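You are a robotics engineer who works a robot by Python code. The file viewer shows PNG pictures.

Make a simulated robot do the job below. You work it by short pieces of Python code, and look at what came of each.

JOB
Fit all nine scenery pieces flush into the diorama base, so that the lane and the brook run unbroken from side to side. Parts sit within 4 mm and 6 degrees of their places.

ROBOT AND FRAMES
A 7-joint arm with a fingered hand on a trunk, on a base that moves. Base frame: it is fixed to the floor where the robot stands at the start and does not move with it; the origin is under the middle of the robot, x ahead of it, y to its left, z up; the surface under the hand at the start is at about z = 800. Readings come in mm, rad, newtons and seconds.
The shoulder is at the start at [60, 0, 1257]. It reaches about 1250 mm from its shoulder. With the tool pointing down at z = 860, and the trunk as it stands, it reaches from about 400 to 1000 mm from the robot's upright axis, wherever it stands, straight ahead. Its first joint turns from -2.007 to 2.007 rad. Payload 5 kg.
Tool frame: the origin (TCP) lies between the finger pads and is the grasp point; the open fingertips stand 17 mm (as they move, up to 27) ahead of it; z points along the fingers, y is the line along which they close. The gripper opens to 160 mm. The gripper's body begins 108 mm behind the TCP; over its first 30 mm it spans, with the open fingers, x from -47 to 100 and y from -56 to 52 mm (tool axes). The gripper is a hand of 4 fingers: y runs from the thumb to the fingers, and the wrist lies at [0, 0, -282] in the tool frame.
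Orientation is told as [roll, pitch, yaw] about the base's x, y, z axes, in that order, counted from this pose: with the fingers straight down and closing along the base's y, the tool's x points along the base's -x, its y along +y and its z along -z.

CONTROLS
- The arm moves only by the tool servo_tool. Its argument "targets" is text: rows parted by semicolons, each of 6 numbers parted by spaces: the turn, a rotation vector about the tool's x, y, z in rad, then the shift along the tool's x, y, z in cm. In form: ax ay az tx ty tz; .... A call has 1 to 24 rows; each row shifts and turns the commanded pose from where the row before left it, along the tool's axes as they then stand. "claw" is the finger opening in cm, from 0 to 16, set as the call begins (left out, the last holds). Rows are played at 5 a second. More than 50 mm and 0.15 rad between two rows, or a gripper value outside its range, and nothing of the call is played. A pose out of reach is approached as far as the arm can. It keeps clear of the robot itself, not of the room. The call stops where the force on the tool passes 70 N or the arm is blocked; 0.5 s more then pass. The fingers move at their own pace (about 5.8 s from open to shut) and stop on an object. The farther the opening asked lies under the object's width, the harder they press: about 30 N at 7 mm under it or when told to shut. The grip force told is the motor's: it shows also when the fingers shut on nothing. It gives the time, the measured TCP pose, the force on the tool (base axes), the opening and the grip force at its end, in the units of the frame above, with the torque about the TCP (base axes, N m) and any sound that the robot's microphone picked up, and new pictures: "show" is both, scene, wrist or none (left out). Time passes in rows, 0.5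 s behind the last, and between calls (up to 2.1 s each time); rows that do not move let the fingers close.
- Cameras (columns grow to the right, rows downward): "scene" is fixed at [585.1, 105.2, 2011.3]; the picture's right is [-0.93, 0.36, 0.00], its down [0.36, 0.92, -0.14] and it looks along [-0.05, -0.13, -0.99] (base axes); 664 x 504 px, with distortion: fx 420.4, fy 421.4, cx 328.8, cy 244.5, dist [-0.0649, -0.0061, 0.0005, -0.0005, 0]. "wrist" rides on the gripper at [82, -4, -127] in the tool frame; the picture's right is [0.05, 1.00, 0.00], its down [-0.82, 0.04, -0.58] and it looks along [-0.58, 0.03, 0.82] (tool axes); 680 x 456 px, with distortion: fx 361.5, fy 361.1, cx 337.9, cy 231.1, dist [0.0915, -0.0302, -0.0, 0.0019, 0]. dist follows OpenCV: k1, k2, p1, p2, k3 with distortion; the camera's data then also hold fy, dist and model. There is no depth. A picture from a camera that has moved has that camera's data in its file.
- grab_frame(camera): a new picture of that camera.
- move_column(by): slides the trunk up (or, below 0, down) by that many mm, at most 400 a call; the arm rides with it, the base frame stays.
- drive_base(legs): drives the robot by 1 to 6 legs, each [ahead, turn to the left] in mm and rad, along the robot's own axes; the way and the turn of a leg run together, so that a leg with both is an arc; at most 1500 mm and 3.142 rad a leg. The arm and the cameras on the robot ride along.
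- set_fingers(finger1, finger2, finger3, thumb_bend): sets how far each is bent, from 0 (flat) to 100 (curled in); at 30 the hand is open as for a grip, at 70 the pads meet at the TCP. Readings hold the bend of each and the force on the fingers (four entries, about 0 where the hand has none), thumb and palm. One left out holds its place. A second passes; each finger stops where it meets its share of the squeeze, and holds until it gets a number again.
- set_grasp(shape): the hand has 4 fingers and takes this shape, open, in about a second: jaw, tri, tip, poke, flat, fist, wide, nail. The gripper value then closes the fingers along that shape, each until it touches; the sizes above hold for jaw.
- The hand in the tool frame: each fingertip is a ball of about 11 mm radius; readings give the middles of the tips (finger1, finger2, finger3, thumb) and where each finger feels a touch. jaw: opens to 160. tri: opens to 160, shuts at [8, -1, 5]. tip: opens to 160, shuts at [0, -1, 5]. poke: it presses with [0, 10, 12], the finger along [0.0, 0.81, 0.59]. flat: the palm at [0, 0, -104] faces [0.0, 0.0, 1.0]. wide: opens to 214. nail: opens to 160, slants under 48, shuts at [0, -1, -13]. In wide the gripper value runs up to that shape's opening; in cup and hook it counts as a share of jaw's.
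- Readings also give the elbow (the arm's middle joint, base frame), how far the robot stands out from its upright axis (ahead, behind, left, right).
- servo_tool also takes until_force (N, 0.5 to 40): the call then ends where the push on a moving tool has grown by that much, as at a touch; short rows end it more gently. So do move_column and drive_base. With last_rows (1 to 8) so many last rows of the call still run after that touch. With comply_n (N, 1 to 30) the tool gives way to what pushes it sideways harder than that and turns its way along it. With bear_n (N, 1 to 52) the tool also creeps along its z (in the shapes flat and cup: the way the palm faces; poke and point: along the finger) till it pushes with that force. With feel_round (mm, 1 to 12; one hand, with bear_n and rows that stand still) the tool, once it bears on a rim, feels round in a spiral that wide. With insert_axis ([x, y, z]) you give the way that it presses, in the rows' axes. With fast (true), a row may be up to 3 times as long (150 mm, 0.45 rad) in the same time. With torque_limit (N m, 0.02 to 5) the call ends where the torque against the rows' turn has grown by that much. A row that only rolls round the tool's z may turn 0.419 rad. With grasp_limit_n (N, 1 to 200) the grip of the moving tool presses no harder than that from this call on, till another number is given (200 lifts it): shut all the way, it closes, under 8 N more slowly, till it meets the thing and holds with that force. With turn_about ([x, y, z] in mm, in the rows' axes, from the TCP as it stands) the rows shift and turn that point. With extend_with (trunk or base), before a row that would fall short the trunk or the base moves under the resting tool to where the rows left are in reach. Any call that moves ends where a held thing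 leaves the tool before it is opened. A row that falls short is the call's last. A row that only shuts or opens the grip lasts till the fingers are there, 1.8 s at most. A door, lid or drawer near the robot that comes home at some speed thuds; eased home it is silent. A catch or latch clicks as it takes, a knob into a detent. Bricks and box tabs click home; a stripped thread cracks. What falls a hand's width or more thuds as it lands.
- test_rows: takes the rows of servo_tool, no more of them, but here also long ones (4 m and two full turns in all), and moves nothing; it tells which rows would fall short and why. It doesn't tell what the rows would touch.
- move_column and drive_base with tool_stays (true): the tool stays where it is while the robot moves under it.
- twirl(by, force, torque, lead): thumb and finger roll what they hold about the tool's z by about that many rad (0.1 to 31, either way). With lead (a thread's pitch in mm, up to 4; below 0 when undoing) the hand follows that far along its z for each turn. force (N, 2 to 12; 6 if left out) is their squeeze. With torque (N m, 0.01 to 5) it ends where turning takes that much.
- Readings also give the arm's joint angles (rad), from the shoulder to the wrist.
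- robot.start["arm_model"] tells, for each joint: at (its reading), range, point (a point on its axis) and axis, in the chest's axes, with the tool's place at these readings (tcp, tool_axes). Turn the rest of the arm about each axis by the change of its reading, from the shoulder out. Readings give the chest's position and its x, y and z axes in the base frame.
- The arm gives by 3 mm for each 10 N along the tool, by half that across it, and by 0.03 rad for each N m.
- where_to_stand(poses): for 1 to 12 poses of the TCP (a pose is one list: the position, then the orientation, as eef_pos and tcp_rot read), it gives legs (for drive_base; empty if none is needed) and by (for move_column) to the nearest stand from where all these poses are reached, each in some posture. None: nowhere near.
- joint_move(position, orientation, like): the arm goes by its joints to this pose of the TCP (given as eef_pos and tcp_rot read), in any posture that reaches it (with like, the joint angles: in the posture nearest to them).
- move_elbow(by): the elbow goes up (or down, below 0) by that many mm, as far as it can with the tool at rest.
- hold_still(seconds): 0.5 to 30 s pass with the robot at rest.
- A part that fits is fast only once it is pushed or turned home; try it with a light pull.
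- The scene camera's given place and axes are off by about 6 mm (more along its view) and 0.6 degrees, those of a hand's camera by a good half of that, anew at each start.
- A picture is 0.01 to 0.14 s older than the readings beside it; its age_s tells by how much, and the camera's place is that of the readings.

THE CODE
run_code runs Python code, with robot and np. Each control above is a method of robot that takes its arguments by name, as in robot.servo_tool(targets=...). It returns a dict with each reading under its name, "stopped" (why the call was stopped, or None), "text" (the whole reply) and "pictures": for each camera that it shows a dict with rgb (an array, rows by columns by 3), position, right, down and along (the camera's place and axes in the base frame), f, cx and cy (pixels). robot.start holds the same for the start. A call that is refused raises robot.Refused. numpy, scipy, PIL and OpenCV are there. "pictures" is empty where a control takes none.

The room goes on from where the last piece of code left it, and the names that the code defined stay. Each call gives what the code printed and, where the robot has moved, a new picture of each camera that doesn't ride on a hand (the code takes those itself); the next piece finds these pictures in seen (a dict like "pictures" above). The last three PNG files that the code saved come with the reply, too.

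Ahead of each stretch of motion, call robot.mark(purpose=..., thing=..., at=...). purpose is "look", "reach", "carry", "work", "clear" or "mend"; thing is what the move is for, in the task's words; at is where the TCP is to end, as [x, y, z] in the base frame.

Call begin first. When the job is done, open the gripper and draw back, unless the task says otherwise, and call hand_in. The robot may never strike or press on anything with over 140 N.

Request:
begin()

```text
The code runs in /workdir/runs/start0.
clock: 0.0
eef_pos: [546.1, -301.6, 1087.7]
tcp_rot: [0.001, -0.001, -0.001]
force: [0.7, 0.2, 0.2]
ft_torque: [0.0, 0.03, 0.01]
grip_width: 159.8
finger_force: 0.0
shape: jaw
bend: [30.0, 30.0, 30.0, 30.0]
finger forces: [0.1, 0.0, 0.0, 0.0, 0.1, 0.0]
fingertips: [[29.6, 90.2, 6.9], [-0.4, 89.9, 6.5], [-30.0, 90.2, 7.3], [-0.2, -91.8, 4.4]]
joint angles: [0.845, 0.443, 0.353, 2.025, -0.23, 0.712, -1.92]
elbow: [236.8, -175.7, 1688.8]
trunk travel left (down, up): [-612.0, 378.0]
robot x, y, heading: [-0.9, -1.2, 0.0]
stands out: [613.0, 310.0, 350.0, 409.0]
chest position: [0.9, 1.0, 1256.7]
chest axes: [[1.0, 0.0, -0.0001], [0.0, 1.0, 0.0001], [0.0001, -0.0001, 1.0]]
at 0 s; pictures: scene
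```

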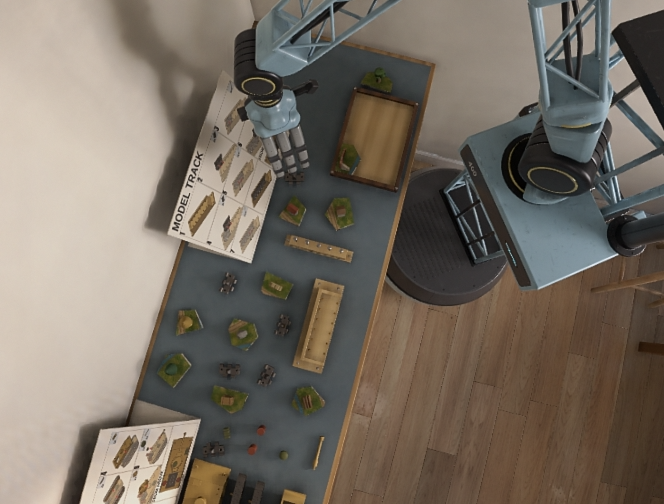

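```python
from PIL import Image
import cv2, os
print(robot.start.keys())
s=robot.start['pictures']['scene']
print({k:v for k,v in s.items() if k!='rgb'})
print(robot.start['arm_model'])
r=robot.grab_frame(camera='wrist')
print(r['text'])
w=r['pictures']['wrist']
print({k:v for k,v in w.items() if k!='rgb'})
Image.fromarray(w['rgb']).resize((1360,912),Image.LANCZOS).save('w0.png')
Image.fromarray(s['rgb']).crop((230,40,450,270)).resize((1100,1150),Image.LANCZOS).save('s0a.png')
Image.fromarray(s['rgb']).crop((130,250,380,504)).resize((1125,1143),Image.LANCZOS).save('s0b.png')
```

```text
dict_keys(['stopped', 'text', 'clock', 'eef_pos', 'tcp_rot', 'force', 'ft_torque', 'grip_width', 'finger_force', 'shape', 'bend', 'finger forces', 'fingertips', 'joint angles', 'elbow', 'trunk travel left (down, up)', 'robot x, y, heading', 'stands out', 'chest position', 'chest axes', 'pictures', 'arm_model'])
{'position': array([ 585.1,  105.2, 2011.3]), 'right': array([-0.9331,  0.3596,  0.    ]), 'down': array([ 0.3561,  0.9239, -0.1399]), 'along': array([-0.0503, -0.1305, -0.9902]), 'f': 420.4, 'cx': 328.8, 'cy': 244.5, 'fy': 421.4, 'dist': array([-0.0649, -0.0061,  0.0005, -0.0005,  0.    ]), 'model': 'radial', 'age_s': 0.036}
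{'at': [0.84509, 0.44384, 0.35273, 2.02388, -0.22986, 0.71122, -1.91951], 'range': [[-1.95477, 1.95477], [-0.31416, 2.70526], [-2.56563, 2.56563], [0.03491, 2.56563], [-2.86234, 2.86234], [-2.00713, 2.00713], [-3.00197, 3.00197]], 'point': [[59.9, 0.1, -99.9], [59.9, 0.1, 0.1], [102.6, -48.0, 135.3], [237.6, -177.7, 433.5], [354.6, -230.8, 349.3], [546.8, -300.8, 112.0], [546.8, -300.8, 42.0]], 'axis': [[0.0001, -0.0001, -1.0], [0.7481, 0.6636, 0.0], [0.2849, -0.3211, 0.9032], [0.495, 0.8562, 0.1483], [0.6134, -0.2234, -0.7575], [0.3418, 0.9398, -0.0004], [-0.0001, -0.0004, -1.0]], 'slides': [False, False, False, False, False, False, False], 'tcp': [546.8, -300.9, -169.8], 'tool_axes': [[-1.0, 0.0, 0.0001], [0.0, 1.0, -0.0004], [-0.0001, -0.0004, -1.0]]}
taken
{'position': array([ 462.7, -305.6, 1215. ]), 'right': array([-5.200e-02,  9.987e-01, -4.000e-04]), 'down': array([0.8159, 0.0428, 0.5766]), 'along': array([ 0.5757,  0.0297, -0.8171]), 'f': 361.5, 'cx': 337.9, 'cy': 231.1, 'fy': 361.1, 'dist': array([ 0.0915, -0.0302, -0.    ,  0.0019,  0.    ]), 'model': 'radial', 'age_s': 0.018}
at 0 s; pictures: w0.png, s0a.png, s0b.png
```

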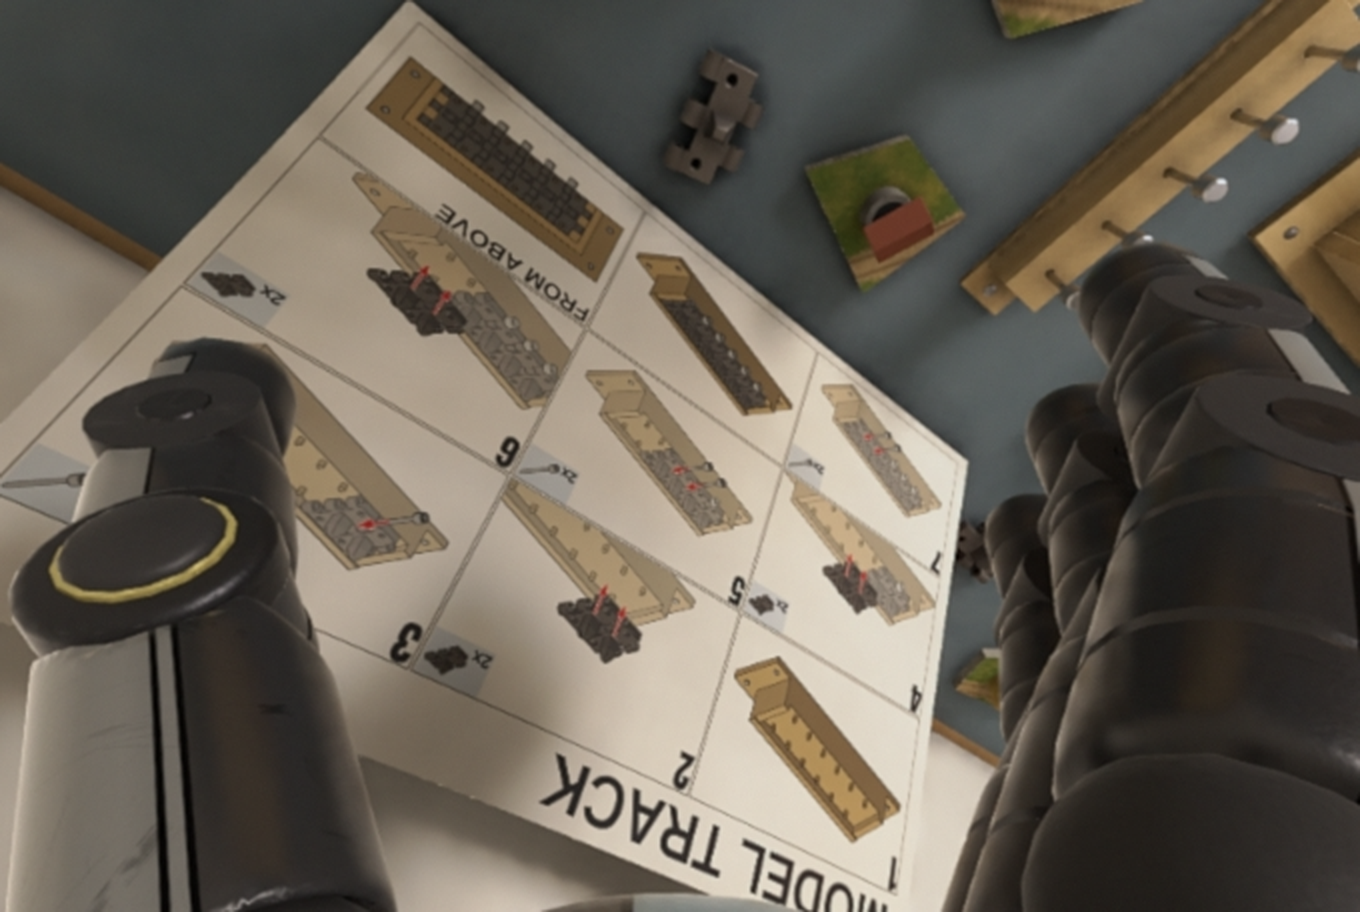

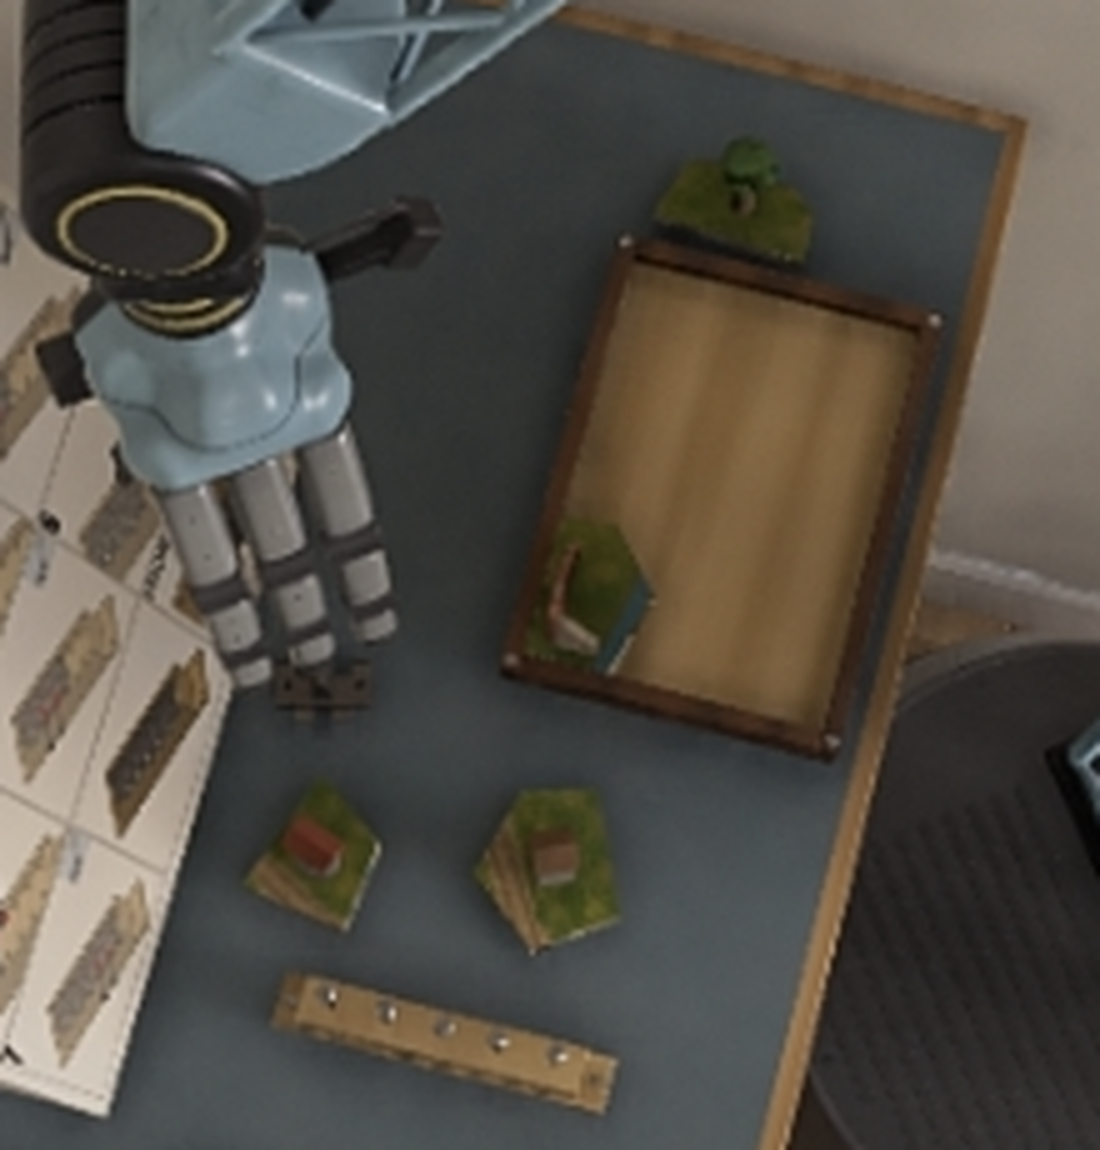

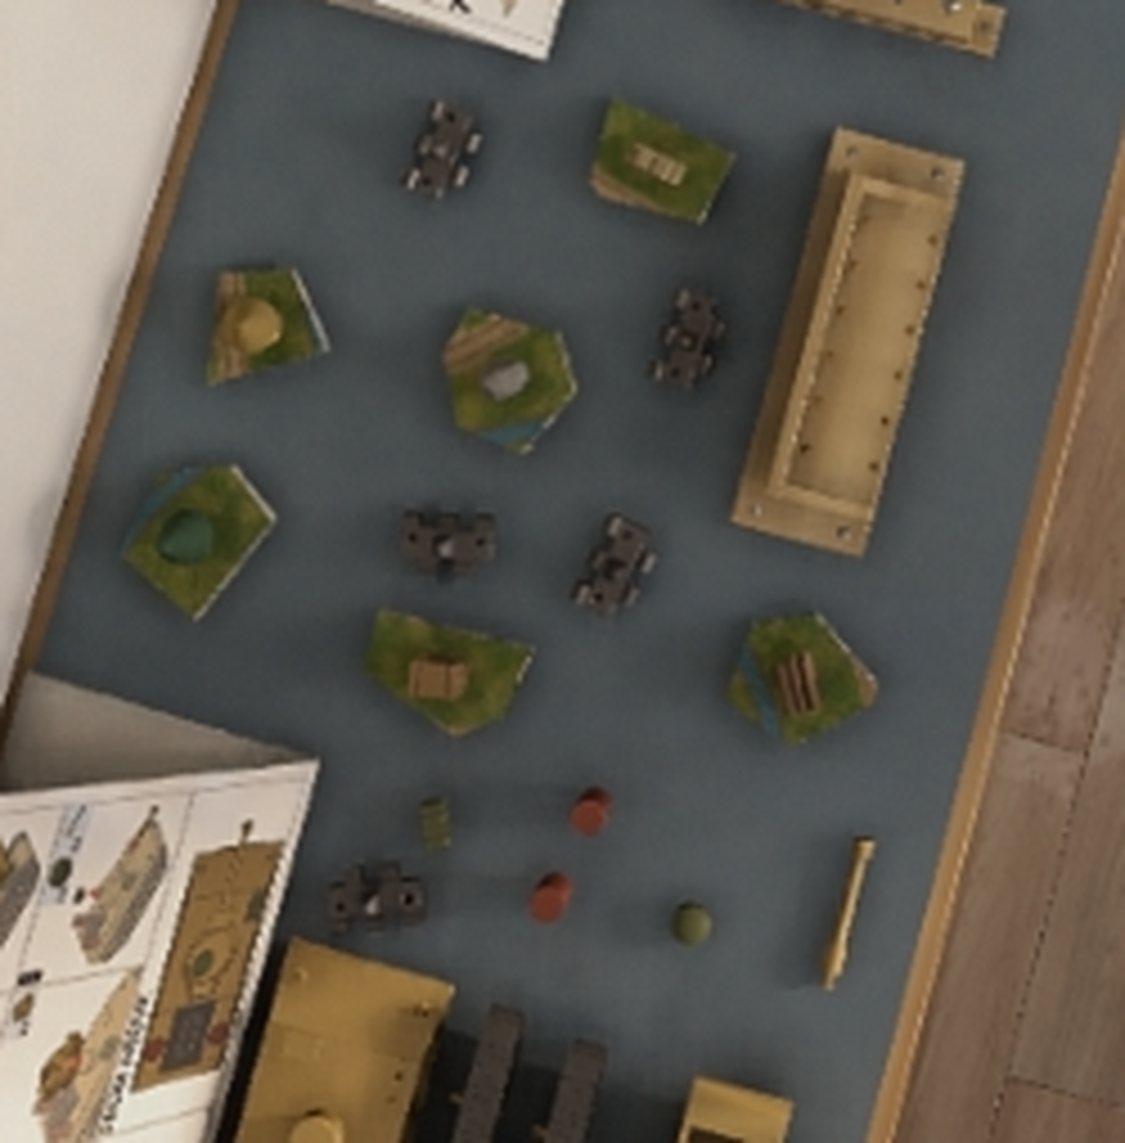

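```python
from scipy.spatial.transform import Rotation as Rot
def camK(c): return np.array([[c['f'],0,c['cx']],[0,c.get('fy',c['f']),c['cy']],[0,0,1.]])
def camR(c):
    R=np.array([c['right'],c['down'],c['along']],float)
    u,_,vt=np.linalg.svd(R); return u@vt
def proj(c,P):
    P=np.asarray(P,float); sh=P.shape[:-1]
    X=(P.reshape(-1,3)-c['position'])@camR(c).T
    x=X[:,0]/X[:,2]; y=X[:,1]/X[:,2]
    k1,k2,p1,p2,k3=c['dist']; r2=x*x+y*y
    d=1+k1*r2+k2*r2*r2+k3*r2**3
    xd=x*d+2*p1*x*y+p2*(r2+2*x*x); yd=y*d+p1*(r2+2*y*y)+2*p2*x*y
    u=c['f']*xd+c['cx']; v=c['fy']*yd+c['cy']
    bad=(X[:,2]<=0)|(r2>2.2)
    u[bad]=-1e4; v[bad]=-1e4
    return np.stack([u,v],-1).reshape(sh+(2,))
def ray(c,uv):
    uv=np.asarray(uv,float).reshape(-1,1,2)
    n=cv2.undistortPointsIter(uv,camK(c),np.asarray(c['dist'],float),None,None,(3,50,1e-9)).reshape(-1,2)
    d=np.c_[n,np.ones(len(n))]@camR(c)
    return d/np.linalg.norm(d,axis=1,keepdims=True)
def back(c,uv,z):
    d=ray(c,uv); t=(z-c['position'][2])/d[:,2]
    return c['position']+d*t[:,None]
def ortho(c,x0,x1,y0,y1,z,s=4,grid=20,interp=cv2.INTER_CUBIC,gain=1.0):
    # picture: right = +x, up = +y
    xs=x0+(np.arange(int((x1-x0)*s))+.5)/s; ys=y1-(np.arange(int((y1-y0)*s))+.5)/s
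    X,Y=np.meshgrid(xs,ys)
    uv=proj(c,np.stack([X,Y,np.full_like(X,z)],-1)).astype(np.float32)
    im=cv2.remap(c['rgb'],uv[...,0],uv[...,1],interp)
    im=np.clip(im.astype(float)*gain,0,255).astype(np.uint8)
    if grid:
        for gx in np.arange(np.ceil(x0/grid)*grid,x1,grid):
            for gy in np.arange(np.ceil(y0/grid)*grid,y1,grid):
                cv2.circle(im,(int((gx-x0)*s),int((y1-gy)*s)),1,(255,255,255),-1)
            cv2.putText(im,str(int(gx)),(int((gx-x0)*s)-12,12),0,0.4,(255,255,0),1)
        for gy in np.arange(np.ceil(y0/grid)*grid,y1,grid):
            cv2.putText(im,str(int(gy)),(0,int((y1-gy)*s)+4),0,0.4,(255,255,0),1)
    return im
S0=robot.start['pictures']['scene']; W0=w
Image.fromarray(ortho(S0,200,950,-650,550,810,s=1.2,grid=50,gain=1.4)).save('o0.png')
Image.fromarray(ortho(S0,220,700,-600,-80,810,s=2.5,grid=20,gain=1.5)).save('o1.png')
Image.fromarray(ortho(W0,450,750,-350,-50,810,s=3,grid=20,gain=1.3)).save('o2.png')
```

```text
at 0 s; pictures: o0.png, o1.png, o2.png
```

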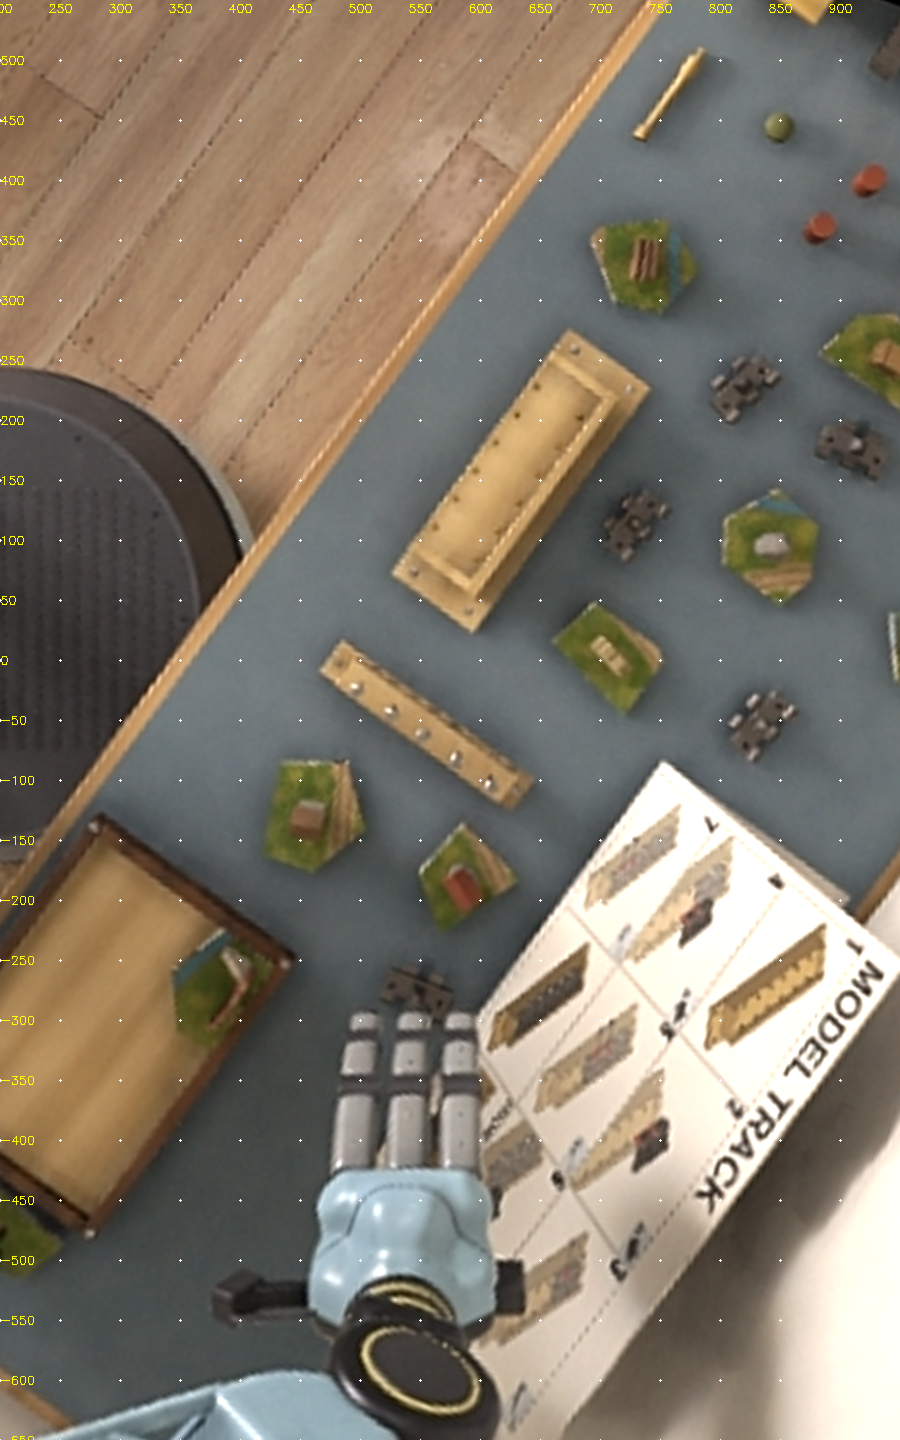

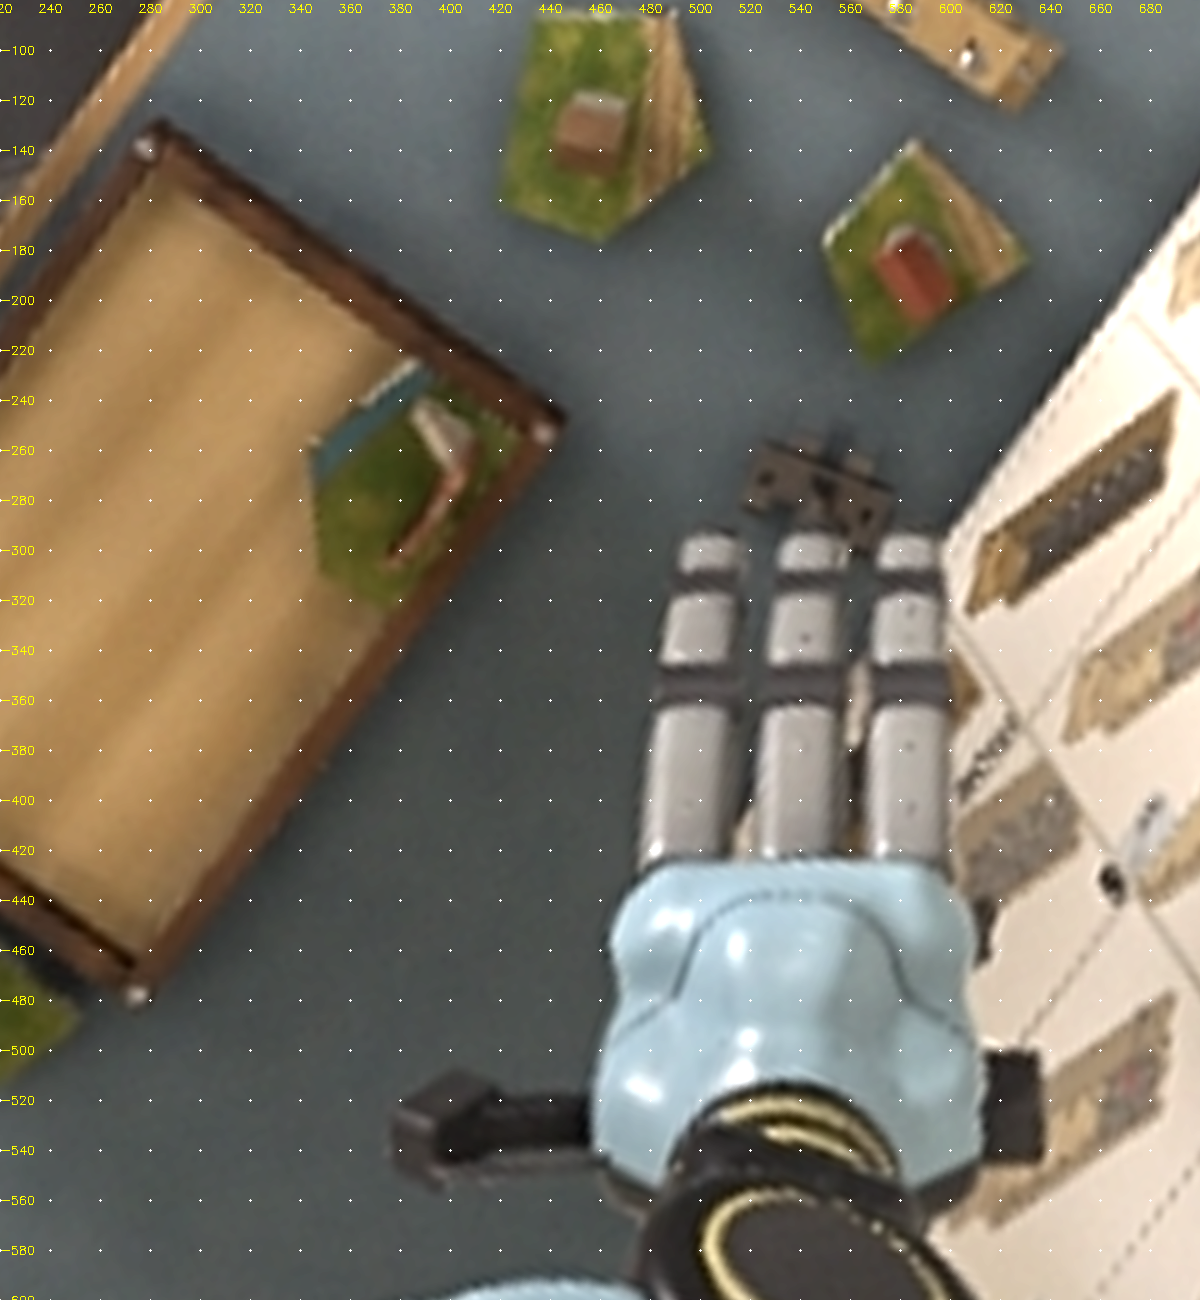

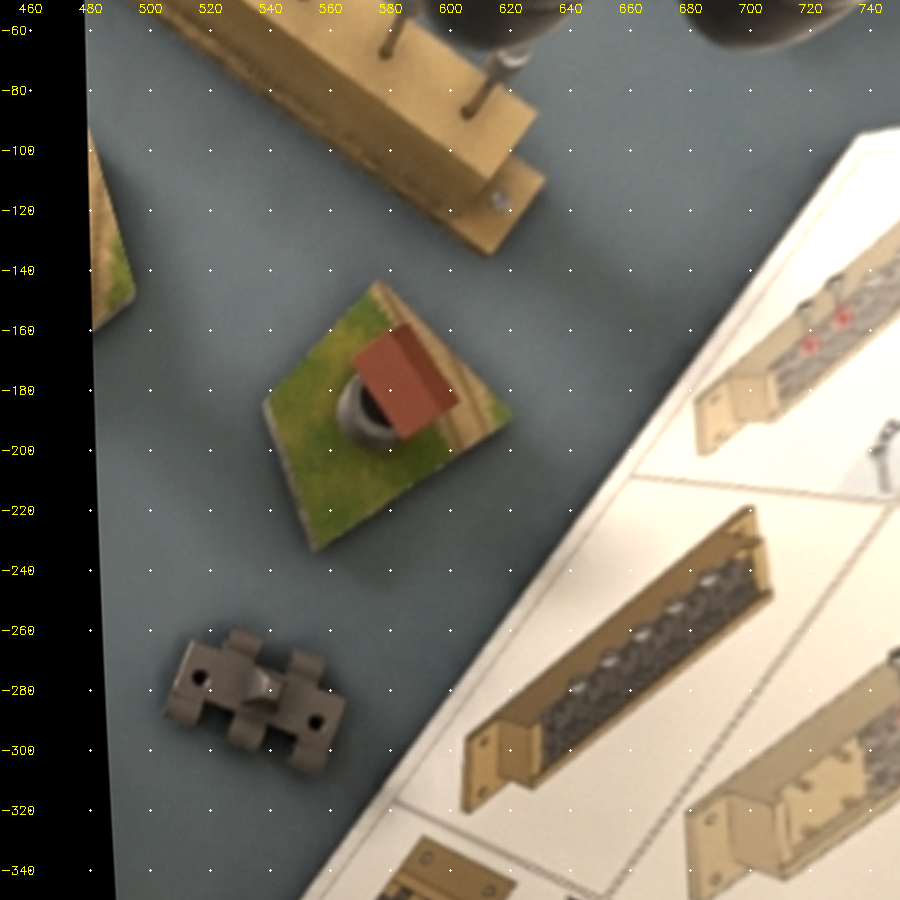

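```python
px={'tree':(377,81),'house':(340,213),'well':(293,212),'gate':(277,286),'hay':(189,322),'rock':(243,334),'fir':(174,370),'crate':(229,398),'logs':(308,400),'ruin':(348,159)}
cen={k:back(S0,[v],812)[0] for k,v in px.items()}
for k,v in cen.items(): print(k,v.round(0), np.hypot(*v[:2]).round())
# average several frames to lower the grain
fr=[robot.grab_frame(camera='scene')['pictures']['scene']['rgb'].astype(float) for i in range(8)]
print(np.abs(fr[0]-fr[1]).mean())
S0a=dict(S0); S0a['rgb']=np.mean(fr,0).astype(np.float32)
tiles=[]
for k,v in cen.items():
    x,y=np.round(v[:2]/10)*10
    im=ortho(S0a,x-70,x+70,y-70,y+70,812,s=4,grid=20,gain=1.7,interp=cv2.INTER_LANCZOS4)
    cv2.putText(im,k,(250,550),0,0.7,(255,255,255),2); tiles.append(im)
Image.fromarray(np.vstack([np.hstack(tiles[0:2]),np.hstack(tiles[2:4])])).save('t0.png')
Image.fromarray(np.vstack([np.hstack(tiles[4:7]),np.hstack(tiles[7:10])])).save('t1.png')
Image.fromarray(ortho(S0a,60,480,-560,-100,812,s=2.5,grid=20,gain=1.7)).save('t2.png')
```

```text
tree [ 202. -474.  812.] 515.0
house [ 460. -127.  812.] 478.0
well [ 587. -180.  812.] 614.0
gate [704.   5. 812.] 704.0
hay [973.  11. 812.] 973.0
rock [840.  97. 812.] 846.0
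fir [1057.  122.  812.] 1064.0
crate [936. 248. 812.] 969.0
logs [733. 330. 812.] 804.0
ruin [ 379. -272.  812.] 466.0
0.8015723608720596
at 0 s; pictures: t0.png, t1.png, t2.png
```

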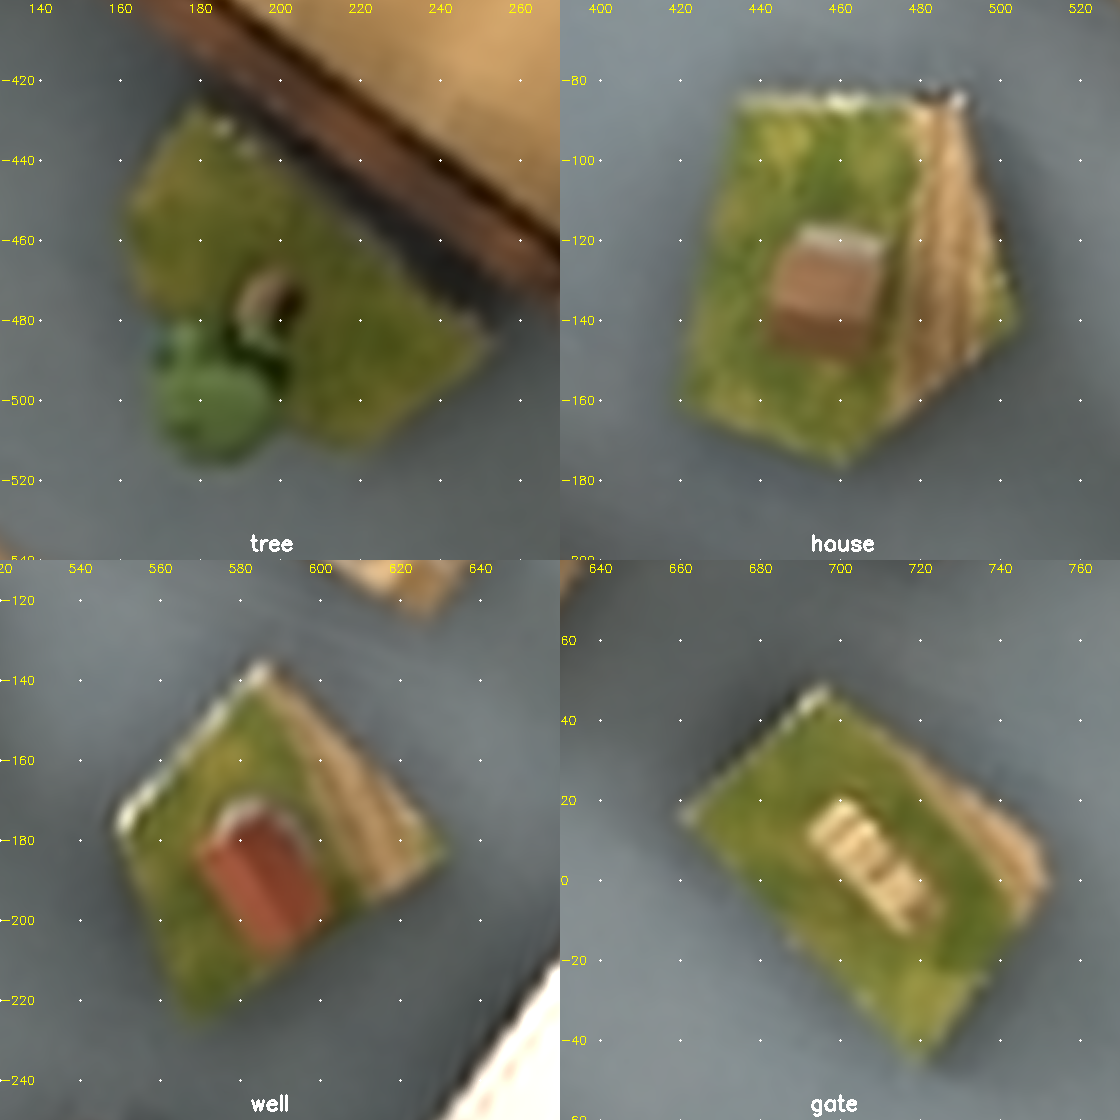

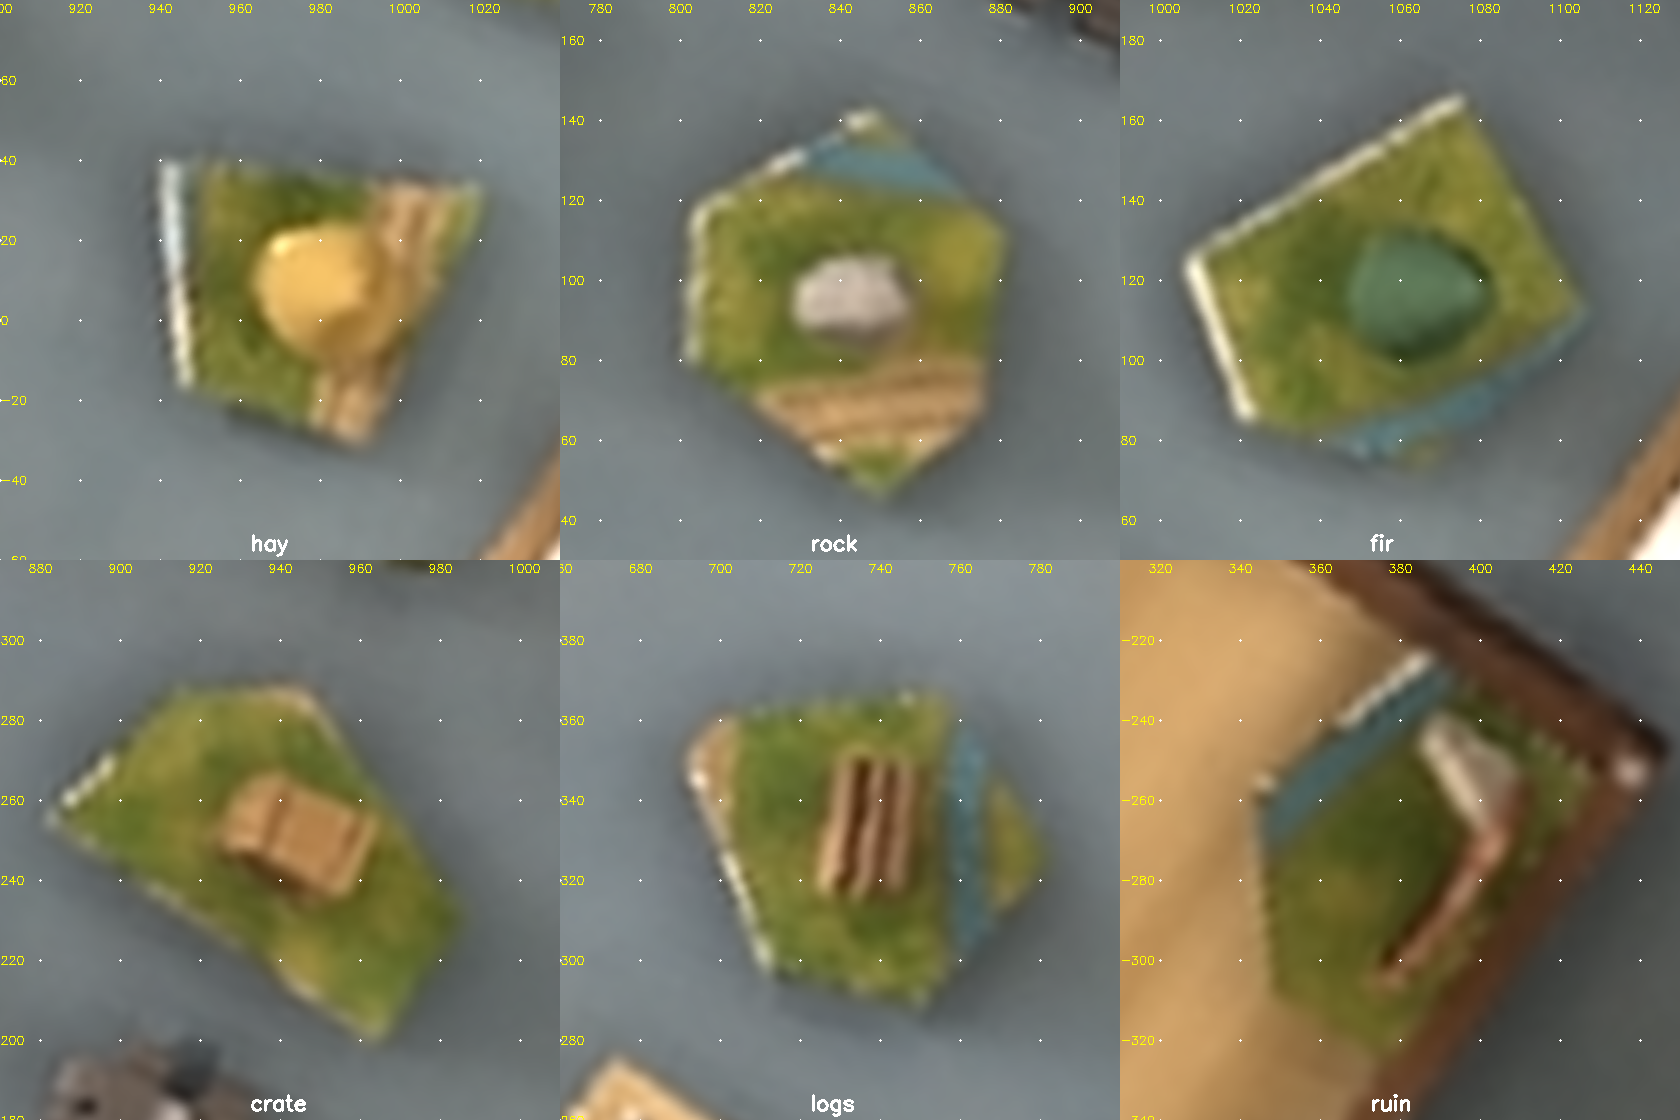

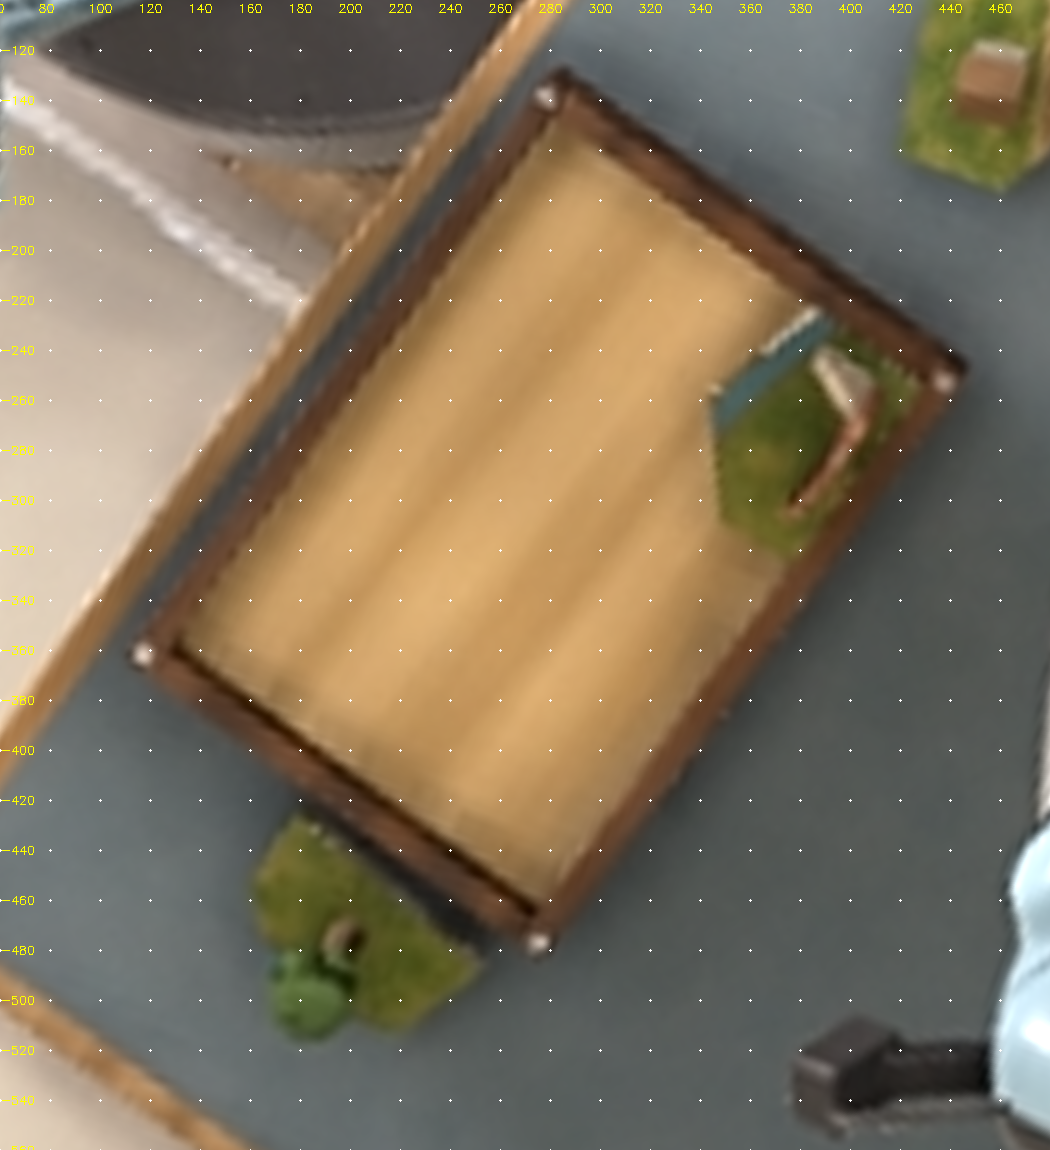

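```python
P0={
'tree':[(179,-427),(161,-455),(172,-495),(218,-514),(252,-486)],
'house':[(434,-86),(420,-162),(461,-176),(504,-139),(489,-85)],
'well':[(586,-137),(550,-176),(568,-226),(631,-183)],
'gate':[(695,48),(660,16),(720,-46),(752,-1),(749,10)],
'hay':[(944,39),(947,-17),(991,-31),(1021,33)],
'rock':[(847,142),(805,118),(803,79),(850,46),(876,68),(881,112)],
'fir':[(1075,165),(1008,124),(1022,85),(1065,73),(1106,112)],
'crate':[(882,255),(964,199),(986,231),(948,287),(914,287)],
'logs':[(696,360),(693,348),(712,297),(751,289),(782,326),(756,366)],
'ruin':[(390,-224),(344,-257),(348,-307),(376,-326),(428,-252)]}
P0={k:np.array(v,float) for k,v in P0.items()}
def area(p): return 0.5*np.sum(p[:,0]*np.roll(p[:,1],-1)-p[:,1]*np.roll(p[:,0],-1))
def centroid(p):
    q=np.roll(p,-1,0); c=p[:,0]*q[:,1]-p[:,1]*q[:,0]
    return ((p+q)*c[:,None]).sum(0)/(3*c.sum())
def desc(p):
    e=np.roll(p,-1,0)-p; L=np.linalg.norm(e,axis=1); a=np.degrees(np.arctan2(e[:,1],e[:,0]))
    ang=180-((a-np.roll(a,1))%360)
    return ' '.join(f'<v{i}:{ang[i]:.0f}> {L[i]:.1f}' for i in range(len(p)))
for k,p in P0.items(): print(k,round(area(p)),desc(p))
print(sum(area(p) for p in P0.values()))
sc=np.array([(278,-138),(117,-361),(275,-477),(438,-253)],float); print(desc(sc))
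```

```text
tree 4170 <v0:84> 33.3 <v1:132> 41.5 <v2:128> 49.8 <v3:118> 44.0 <v4:78> 93.9
house 5583 <v0:101> 77.3 <v1:98> 43.3 <v2:120> 56.7 <v3:115> 56.0 <v4:104> 55.0
well 3668 <v0:87> 53.1 <v1:117> 53.1 <v2:75> 76.3 <v3:80> 64.4
gate 4352 <v0:102> 47.4 <v1:88> 86.3 <v2:79> 55.2 <v3:129> 11.4 <v4:140> 66.0
hay 3765 <v0:82> 56.1 <v1:111> 46.2 <v2:97> 70.7 <v3:69> 77.2
rock 5106 <v0:109> 48.4 <v1:123> 39.1 <v2:122> 57.4 <v3:105> 34.1 <v4:137> 44.3 <v5:125> 45.3
fir 5322 <v0:89> 78.5 <v1:102> 41.4 <v2:125> 44.6 <v3:121> 56.6 <v4:103> 61.4
crate 4928 <v0:79> 99.3 <v1:90> 38.8 <v2:111> 67.7 <v3:124> 34.0 <v4:135> 45.3
logs 4751 <v0:110> 12.4 <v1:146> 54.4 <v2:122> 39.8 <v3:118> 48.3 <v4:107> 47.7 <v5:117> 60.3
ruin 4911 <v0:108> 56.6 <v1:121> 50.2 <v2:129> 33.8 <v3:91> 90.4 <v4:91> 47.2
46554.5
<v0:90> 275.0 <v1:90> 196.0 <v2:90> 277.0 <v3:90> 197.0
at 0 s; pictures: none, as the robot has not moved
```

```python
im=np.clip(S0a['rgb']*1.5,0,255).astype(np.uint8)
im=cv2.resize(im[:, 330:],None,fx=3,fy=3,interpolation=cv2.INTER_CUBIC)
def pt(P): 
    u=proj(S0,np.array([P],float))[0]; return (int((u[0]-330+.5)*3),int((u[1]+.5)*3))
for z in (0,300,800,1257):
    cv2.circle(im,pt((0,0,z)),4,(255,0,0),-1); cv2.putText(im,str(z),pt((0,0,z)),0,0.5,(255,255,0),1)
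for a in np.linspace(0,6.28,60):
    cv2.circle(im,pt((280*np.cos(a),280*np.sin(a),250)),1,(0,255,0),-1)
Image.fromarray(im).save('r0.png')
poses=[[195,-480,840,0,0,-1.0],[450,-135,830,0,0,0],[1047,115,840,0,0,0],[1047,115,930,0,0,0],[926,240,830,0,0,0],[723,322,830,0,0,0],[275,-205,830,0,0,-0.6],[275,-205,920,0,0,-0.6],[175,-345,830,0,0,-1],[175,-345,920,0,0,-1]]
print(robot.where_to_stand(poses=poses))
for p in poses: print(p,robot.where_to_stand(poses=[p])['text'])
```

```text
{'stopped': None, 'text': 'legs: [[0.0, 0.588], [270.4, 0.0], [0.0, -0.588]]\nby: 0.0', 'legs': [[0.0, 0.588], [270.4, 0.0], [0.0, -0.588]], 'by': 0.0, 'pictures': {}}
[195, -480, 840, 0, 0, -1.0] legs: []
by: 0.0
[450, -135, 830, 0, 0, 0] legs: []
by: 0.0
[1047, 115, 840, 0, 0, 0] legs: [[0.0, 0.321], [237.2, 0.0], [0.0, -0.321]]
by: 0.0
[1047, 115, 930, 0, 0, 0] legs: [[225.0, 0.0]]
by: 0.0
[926, 240, 830, 0, 0, 0] legs: [[150.0, 0.0]]
by: 0.0
[723, 322, 830, 0, 0, 0] legs: []
by: 0.0
[275, -205, 830, 0, 0, -0.6] legs: []
by: 100.0
[275, -205, 920, 0, 0, -0.6] legs: [[0.0, -1.571], [-75.0, 0.0], [0.0, 1.571]]
by: 0.0
[175, -345, 830, 0, 0, -1] legs: []
by: 0.0
[175, -345, 920, 0, 0, -1] legs: []
by: 0.0
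at 0 s; pictures: scene, r0.png
```

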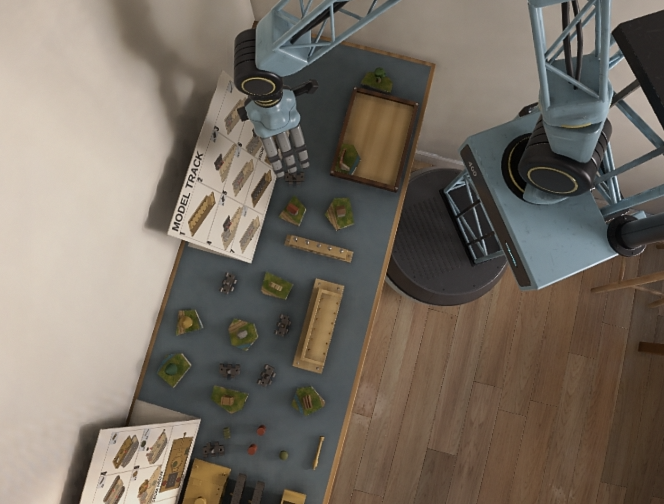

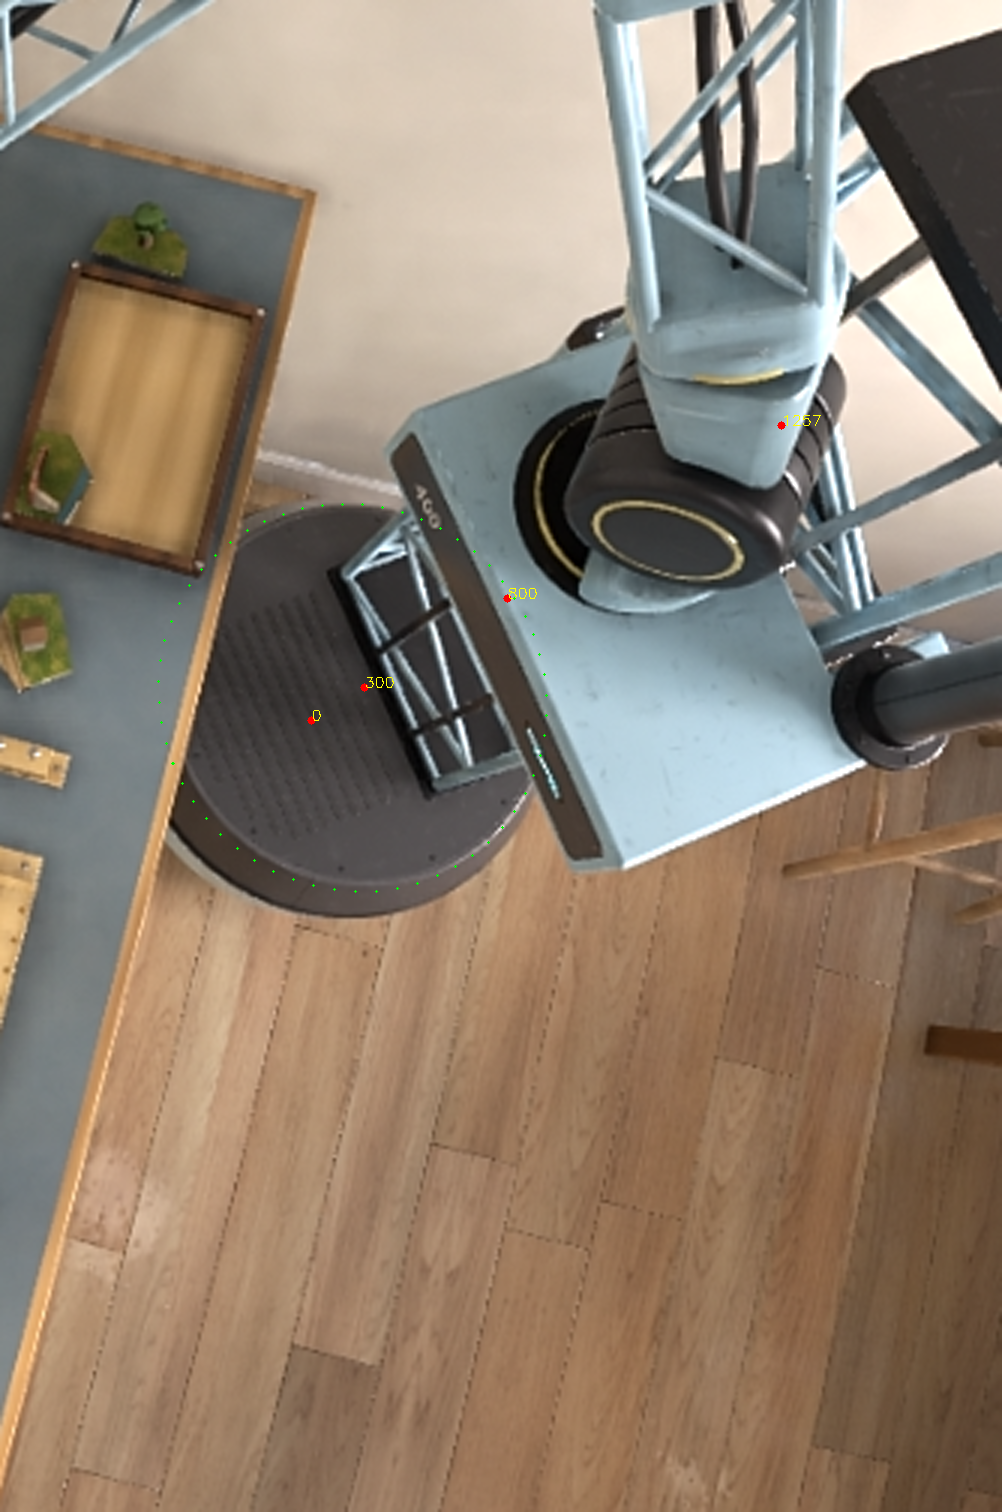

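```python
from scipy.optimize import least_squares
wl=back(S0,[(416,159),(606.5,204.5)],0); d=wl[1]-wl[0]; d/=np.linalg.norm(d); n=np.array([-d[1],d[0],0]); print('wall',wl.round(),n,wl@n)
te=back(S0,[(435,64),(329,500),(345,41),(137,398),(182,245)],800); print('table',te.round())
print('column foot',back(S0,[(330+330/3,570/3),(330+428/3,797/3)],280).round())
print('chest',back(S0,[(330+412/3,412/3),(330+622/3,868/3),(330+860/3,765/3),(330+885/3,705/3)],1150).round())
for z in (1600,1700,1800): print('top',back(S0,[(330+862/3,75/3),(663,375/3),(663,10)],z).round())
# adjacency: (piece, edge index) pairs
ADJ=[(('ruin',0),('well',1)),(('well',3),('gate',4)),(('gate',2),('house',4)),(('house',1),('crate',4)),(('crate',2),('hay',2)),(('hay',0),('fir',3)),(('fir',1),('tree',3)),(('tree',0),('ruin',2)),
(('logs',4),('ruin',1)),(('logs',5),('well',0)),(('logs',0),('gate',3)),(('logs',1),('house',3)),(('logs',2),('rock',1)),(('logs',3),('tree',1)),
(('rock',2),('house',2)),(('rock',3),('crate',3)),(('rock',4),('hay',1)),(('rock',5),('fir',2)),(('rock',0),('tree',2))]
def R2(a): return np.array([[np.cos(a),-np.sin(a)],[np.sin(a),np.cos(a)]])
names=[k for k in P0 if k!='ruin']
def edge(p,i): return p[i],p[(i+1)%len(p)]
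T={'ruin':(0,centroid(P0['ruin']))}
def placed(k,T): return (P0[k]-centroid(P0[k]))@R2(T[k][0]).T+T[k][1]
for it in range(3):
  for a,b in ADJ+[(b,a) for a,b in ADJ]:
    if a[0] in T and b[0] not in T:
        A0,A1=edge(placed(a[0],T),a[1]); B0,B1=edge(P0[b[0]]-centroid(P0[b[0]]),b[1])
        th=np.arctan2(*(A0-A1)[::-1])-np.arctan2(*(B1-B0)[::-1])
        T[b[0]]=(th,(A0+A1)/2-R2(th)@((B0+B1)/2))
def res(x):
    TT={'ruin':T['ruin']}; TT.update({k:(x[3*i],x[3*i+1:3*i+3]) for i,k in enumerate(names)})
    r=[]
    for a,b in ADJ:
        A0,A1=edge(placed(a[0],TT),a[1]); B0,B1=edge(placed(b[0],TT),b[1]); r+=list(A0-B1)+list(A1-B0)
    return np.array(r)
x=least_squares(res,np.concatenate([[T[k][0],*T[k][1]] for k in names])).x
print('rms',np.std(res(x)))
T.update({k:(x[3*i],x[3*i+1:3*i+3]) for i,k in enumerate(names)})
wrap=lambda a:(a+180)%360-180
for k in names: print(k,round(wrap(np.degrees(T[k][0]))),T[k][1].round())
s=2.5;x0,x1,y0,y1=80,470,-500,-110
im=ortho(S0a,x0,x1,y0,y1,812,s=s,grid=0,gain=1.7)
X,Y=np.meshgrid(x0+(np.arange(im.shape[1])+.5)/s,y1-(np.arange(im.shape[0])+.5)/s)
for k in names:
    q=(np.stack([X,Y],-1)-T[k][1])@R2(T[k][0])+centroid(P0[k])
    uv=proj(S0,np.dstack([q,np.full_like(X,812)])).astype(np.float32)
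    t=np.clip(cv2.remap(S0a['rgb'],uv[...,0],uv[...,1],cv2.INTER_CUBIC)*1.7,0,255).astype(np.uint8)
    m=np.zeros(im.shape[:2],np.uint8); p=placed(k,T); cv2.fillPoly(m,[np.c_[(p[:,0]-x0)*s,(y1-p[:,1])*s].astype(np.int32)],1)
    im[m>0]=t[m>0]
Image.fromarray(im).save('lay.png')
```

```text
wall [[ -80. -405.    0.]
 [-904.  155.   -0.]] [-0.56215196 -0.82703396  0.        ] [379.92601565 379.92601565]
table [[   4. -470.  800.]
 [ 777.  605.  800.]
 [ 241. -644.  800.]
 [1187.  159.  800.]
 [ 926. -208.  800.]]
column foot [[ -29. -171.  280.]
 [ -30.  175.  280.]]
chest [[ 176. -119. 1150.]
 [ 171.  235. 1150.]
 [ -25.  234. 1150.]
 [ -62.  202. 1150.]]
top [[ 166.  -66. 1600.]
 [ 175.   59. 1600.]
 [  97.  -67. 1600.]]
top [[ 268.  -25. 1700.]
 [ 275.   71. 1700.]
 [ 216.  -25. 1700.]]
top [[ 370.   17. 1800.]
 [ 375.   82. 1800.]
 [ 334.   17. 1800.]]
rms 1.4199571460921419
tree -87 [ 329. -348.]
house -28 [ 241. -264.]
well 107 [ 339. -221.]
gate -83 [ 285. -195.]
hay 149 [ 209. -380.]
rock -132 [ 260. -334.]
fir -159 [ 270. -410.]
crate -92 [ 179. -330.]
logs -32 [ 312. -279.]
at 0 s; pictures: lay.png
```

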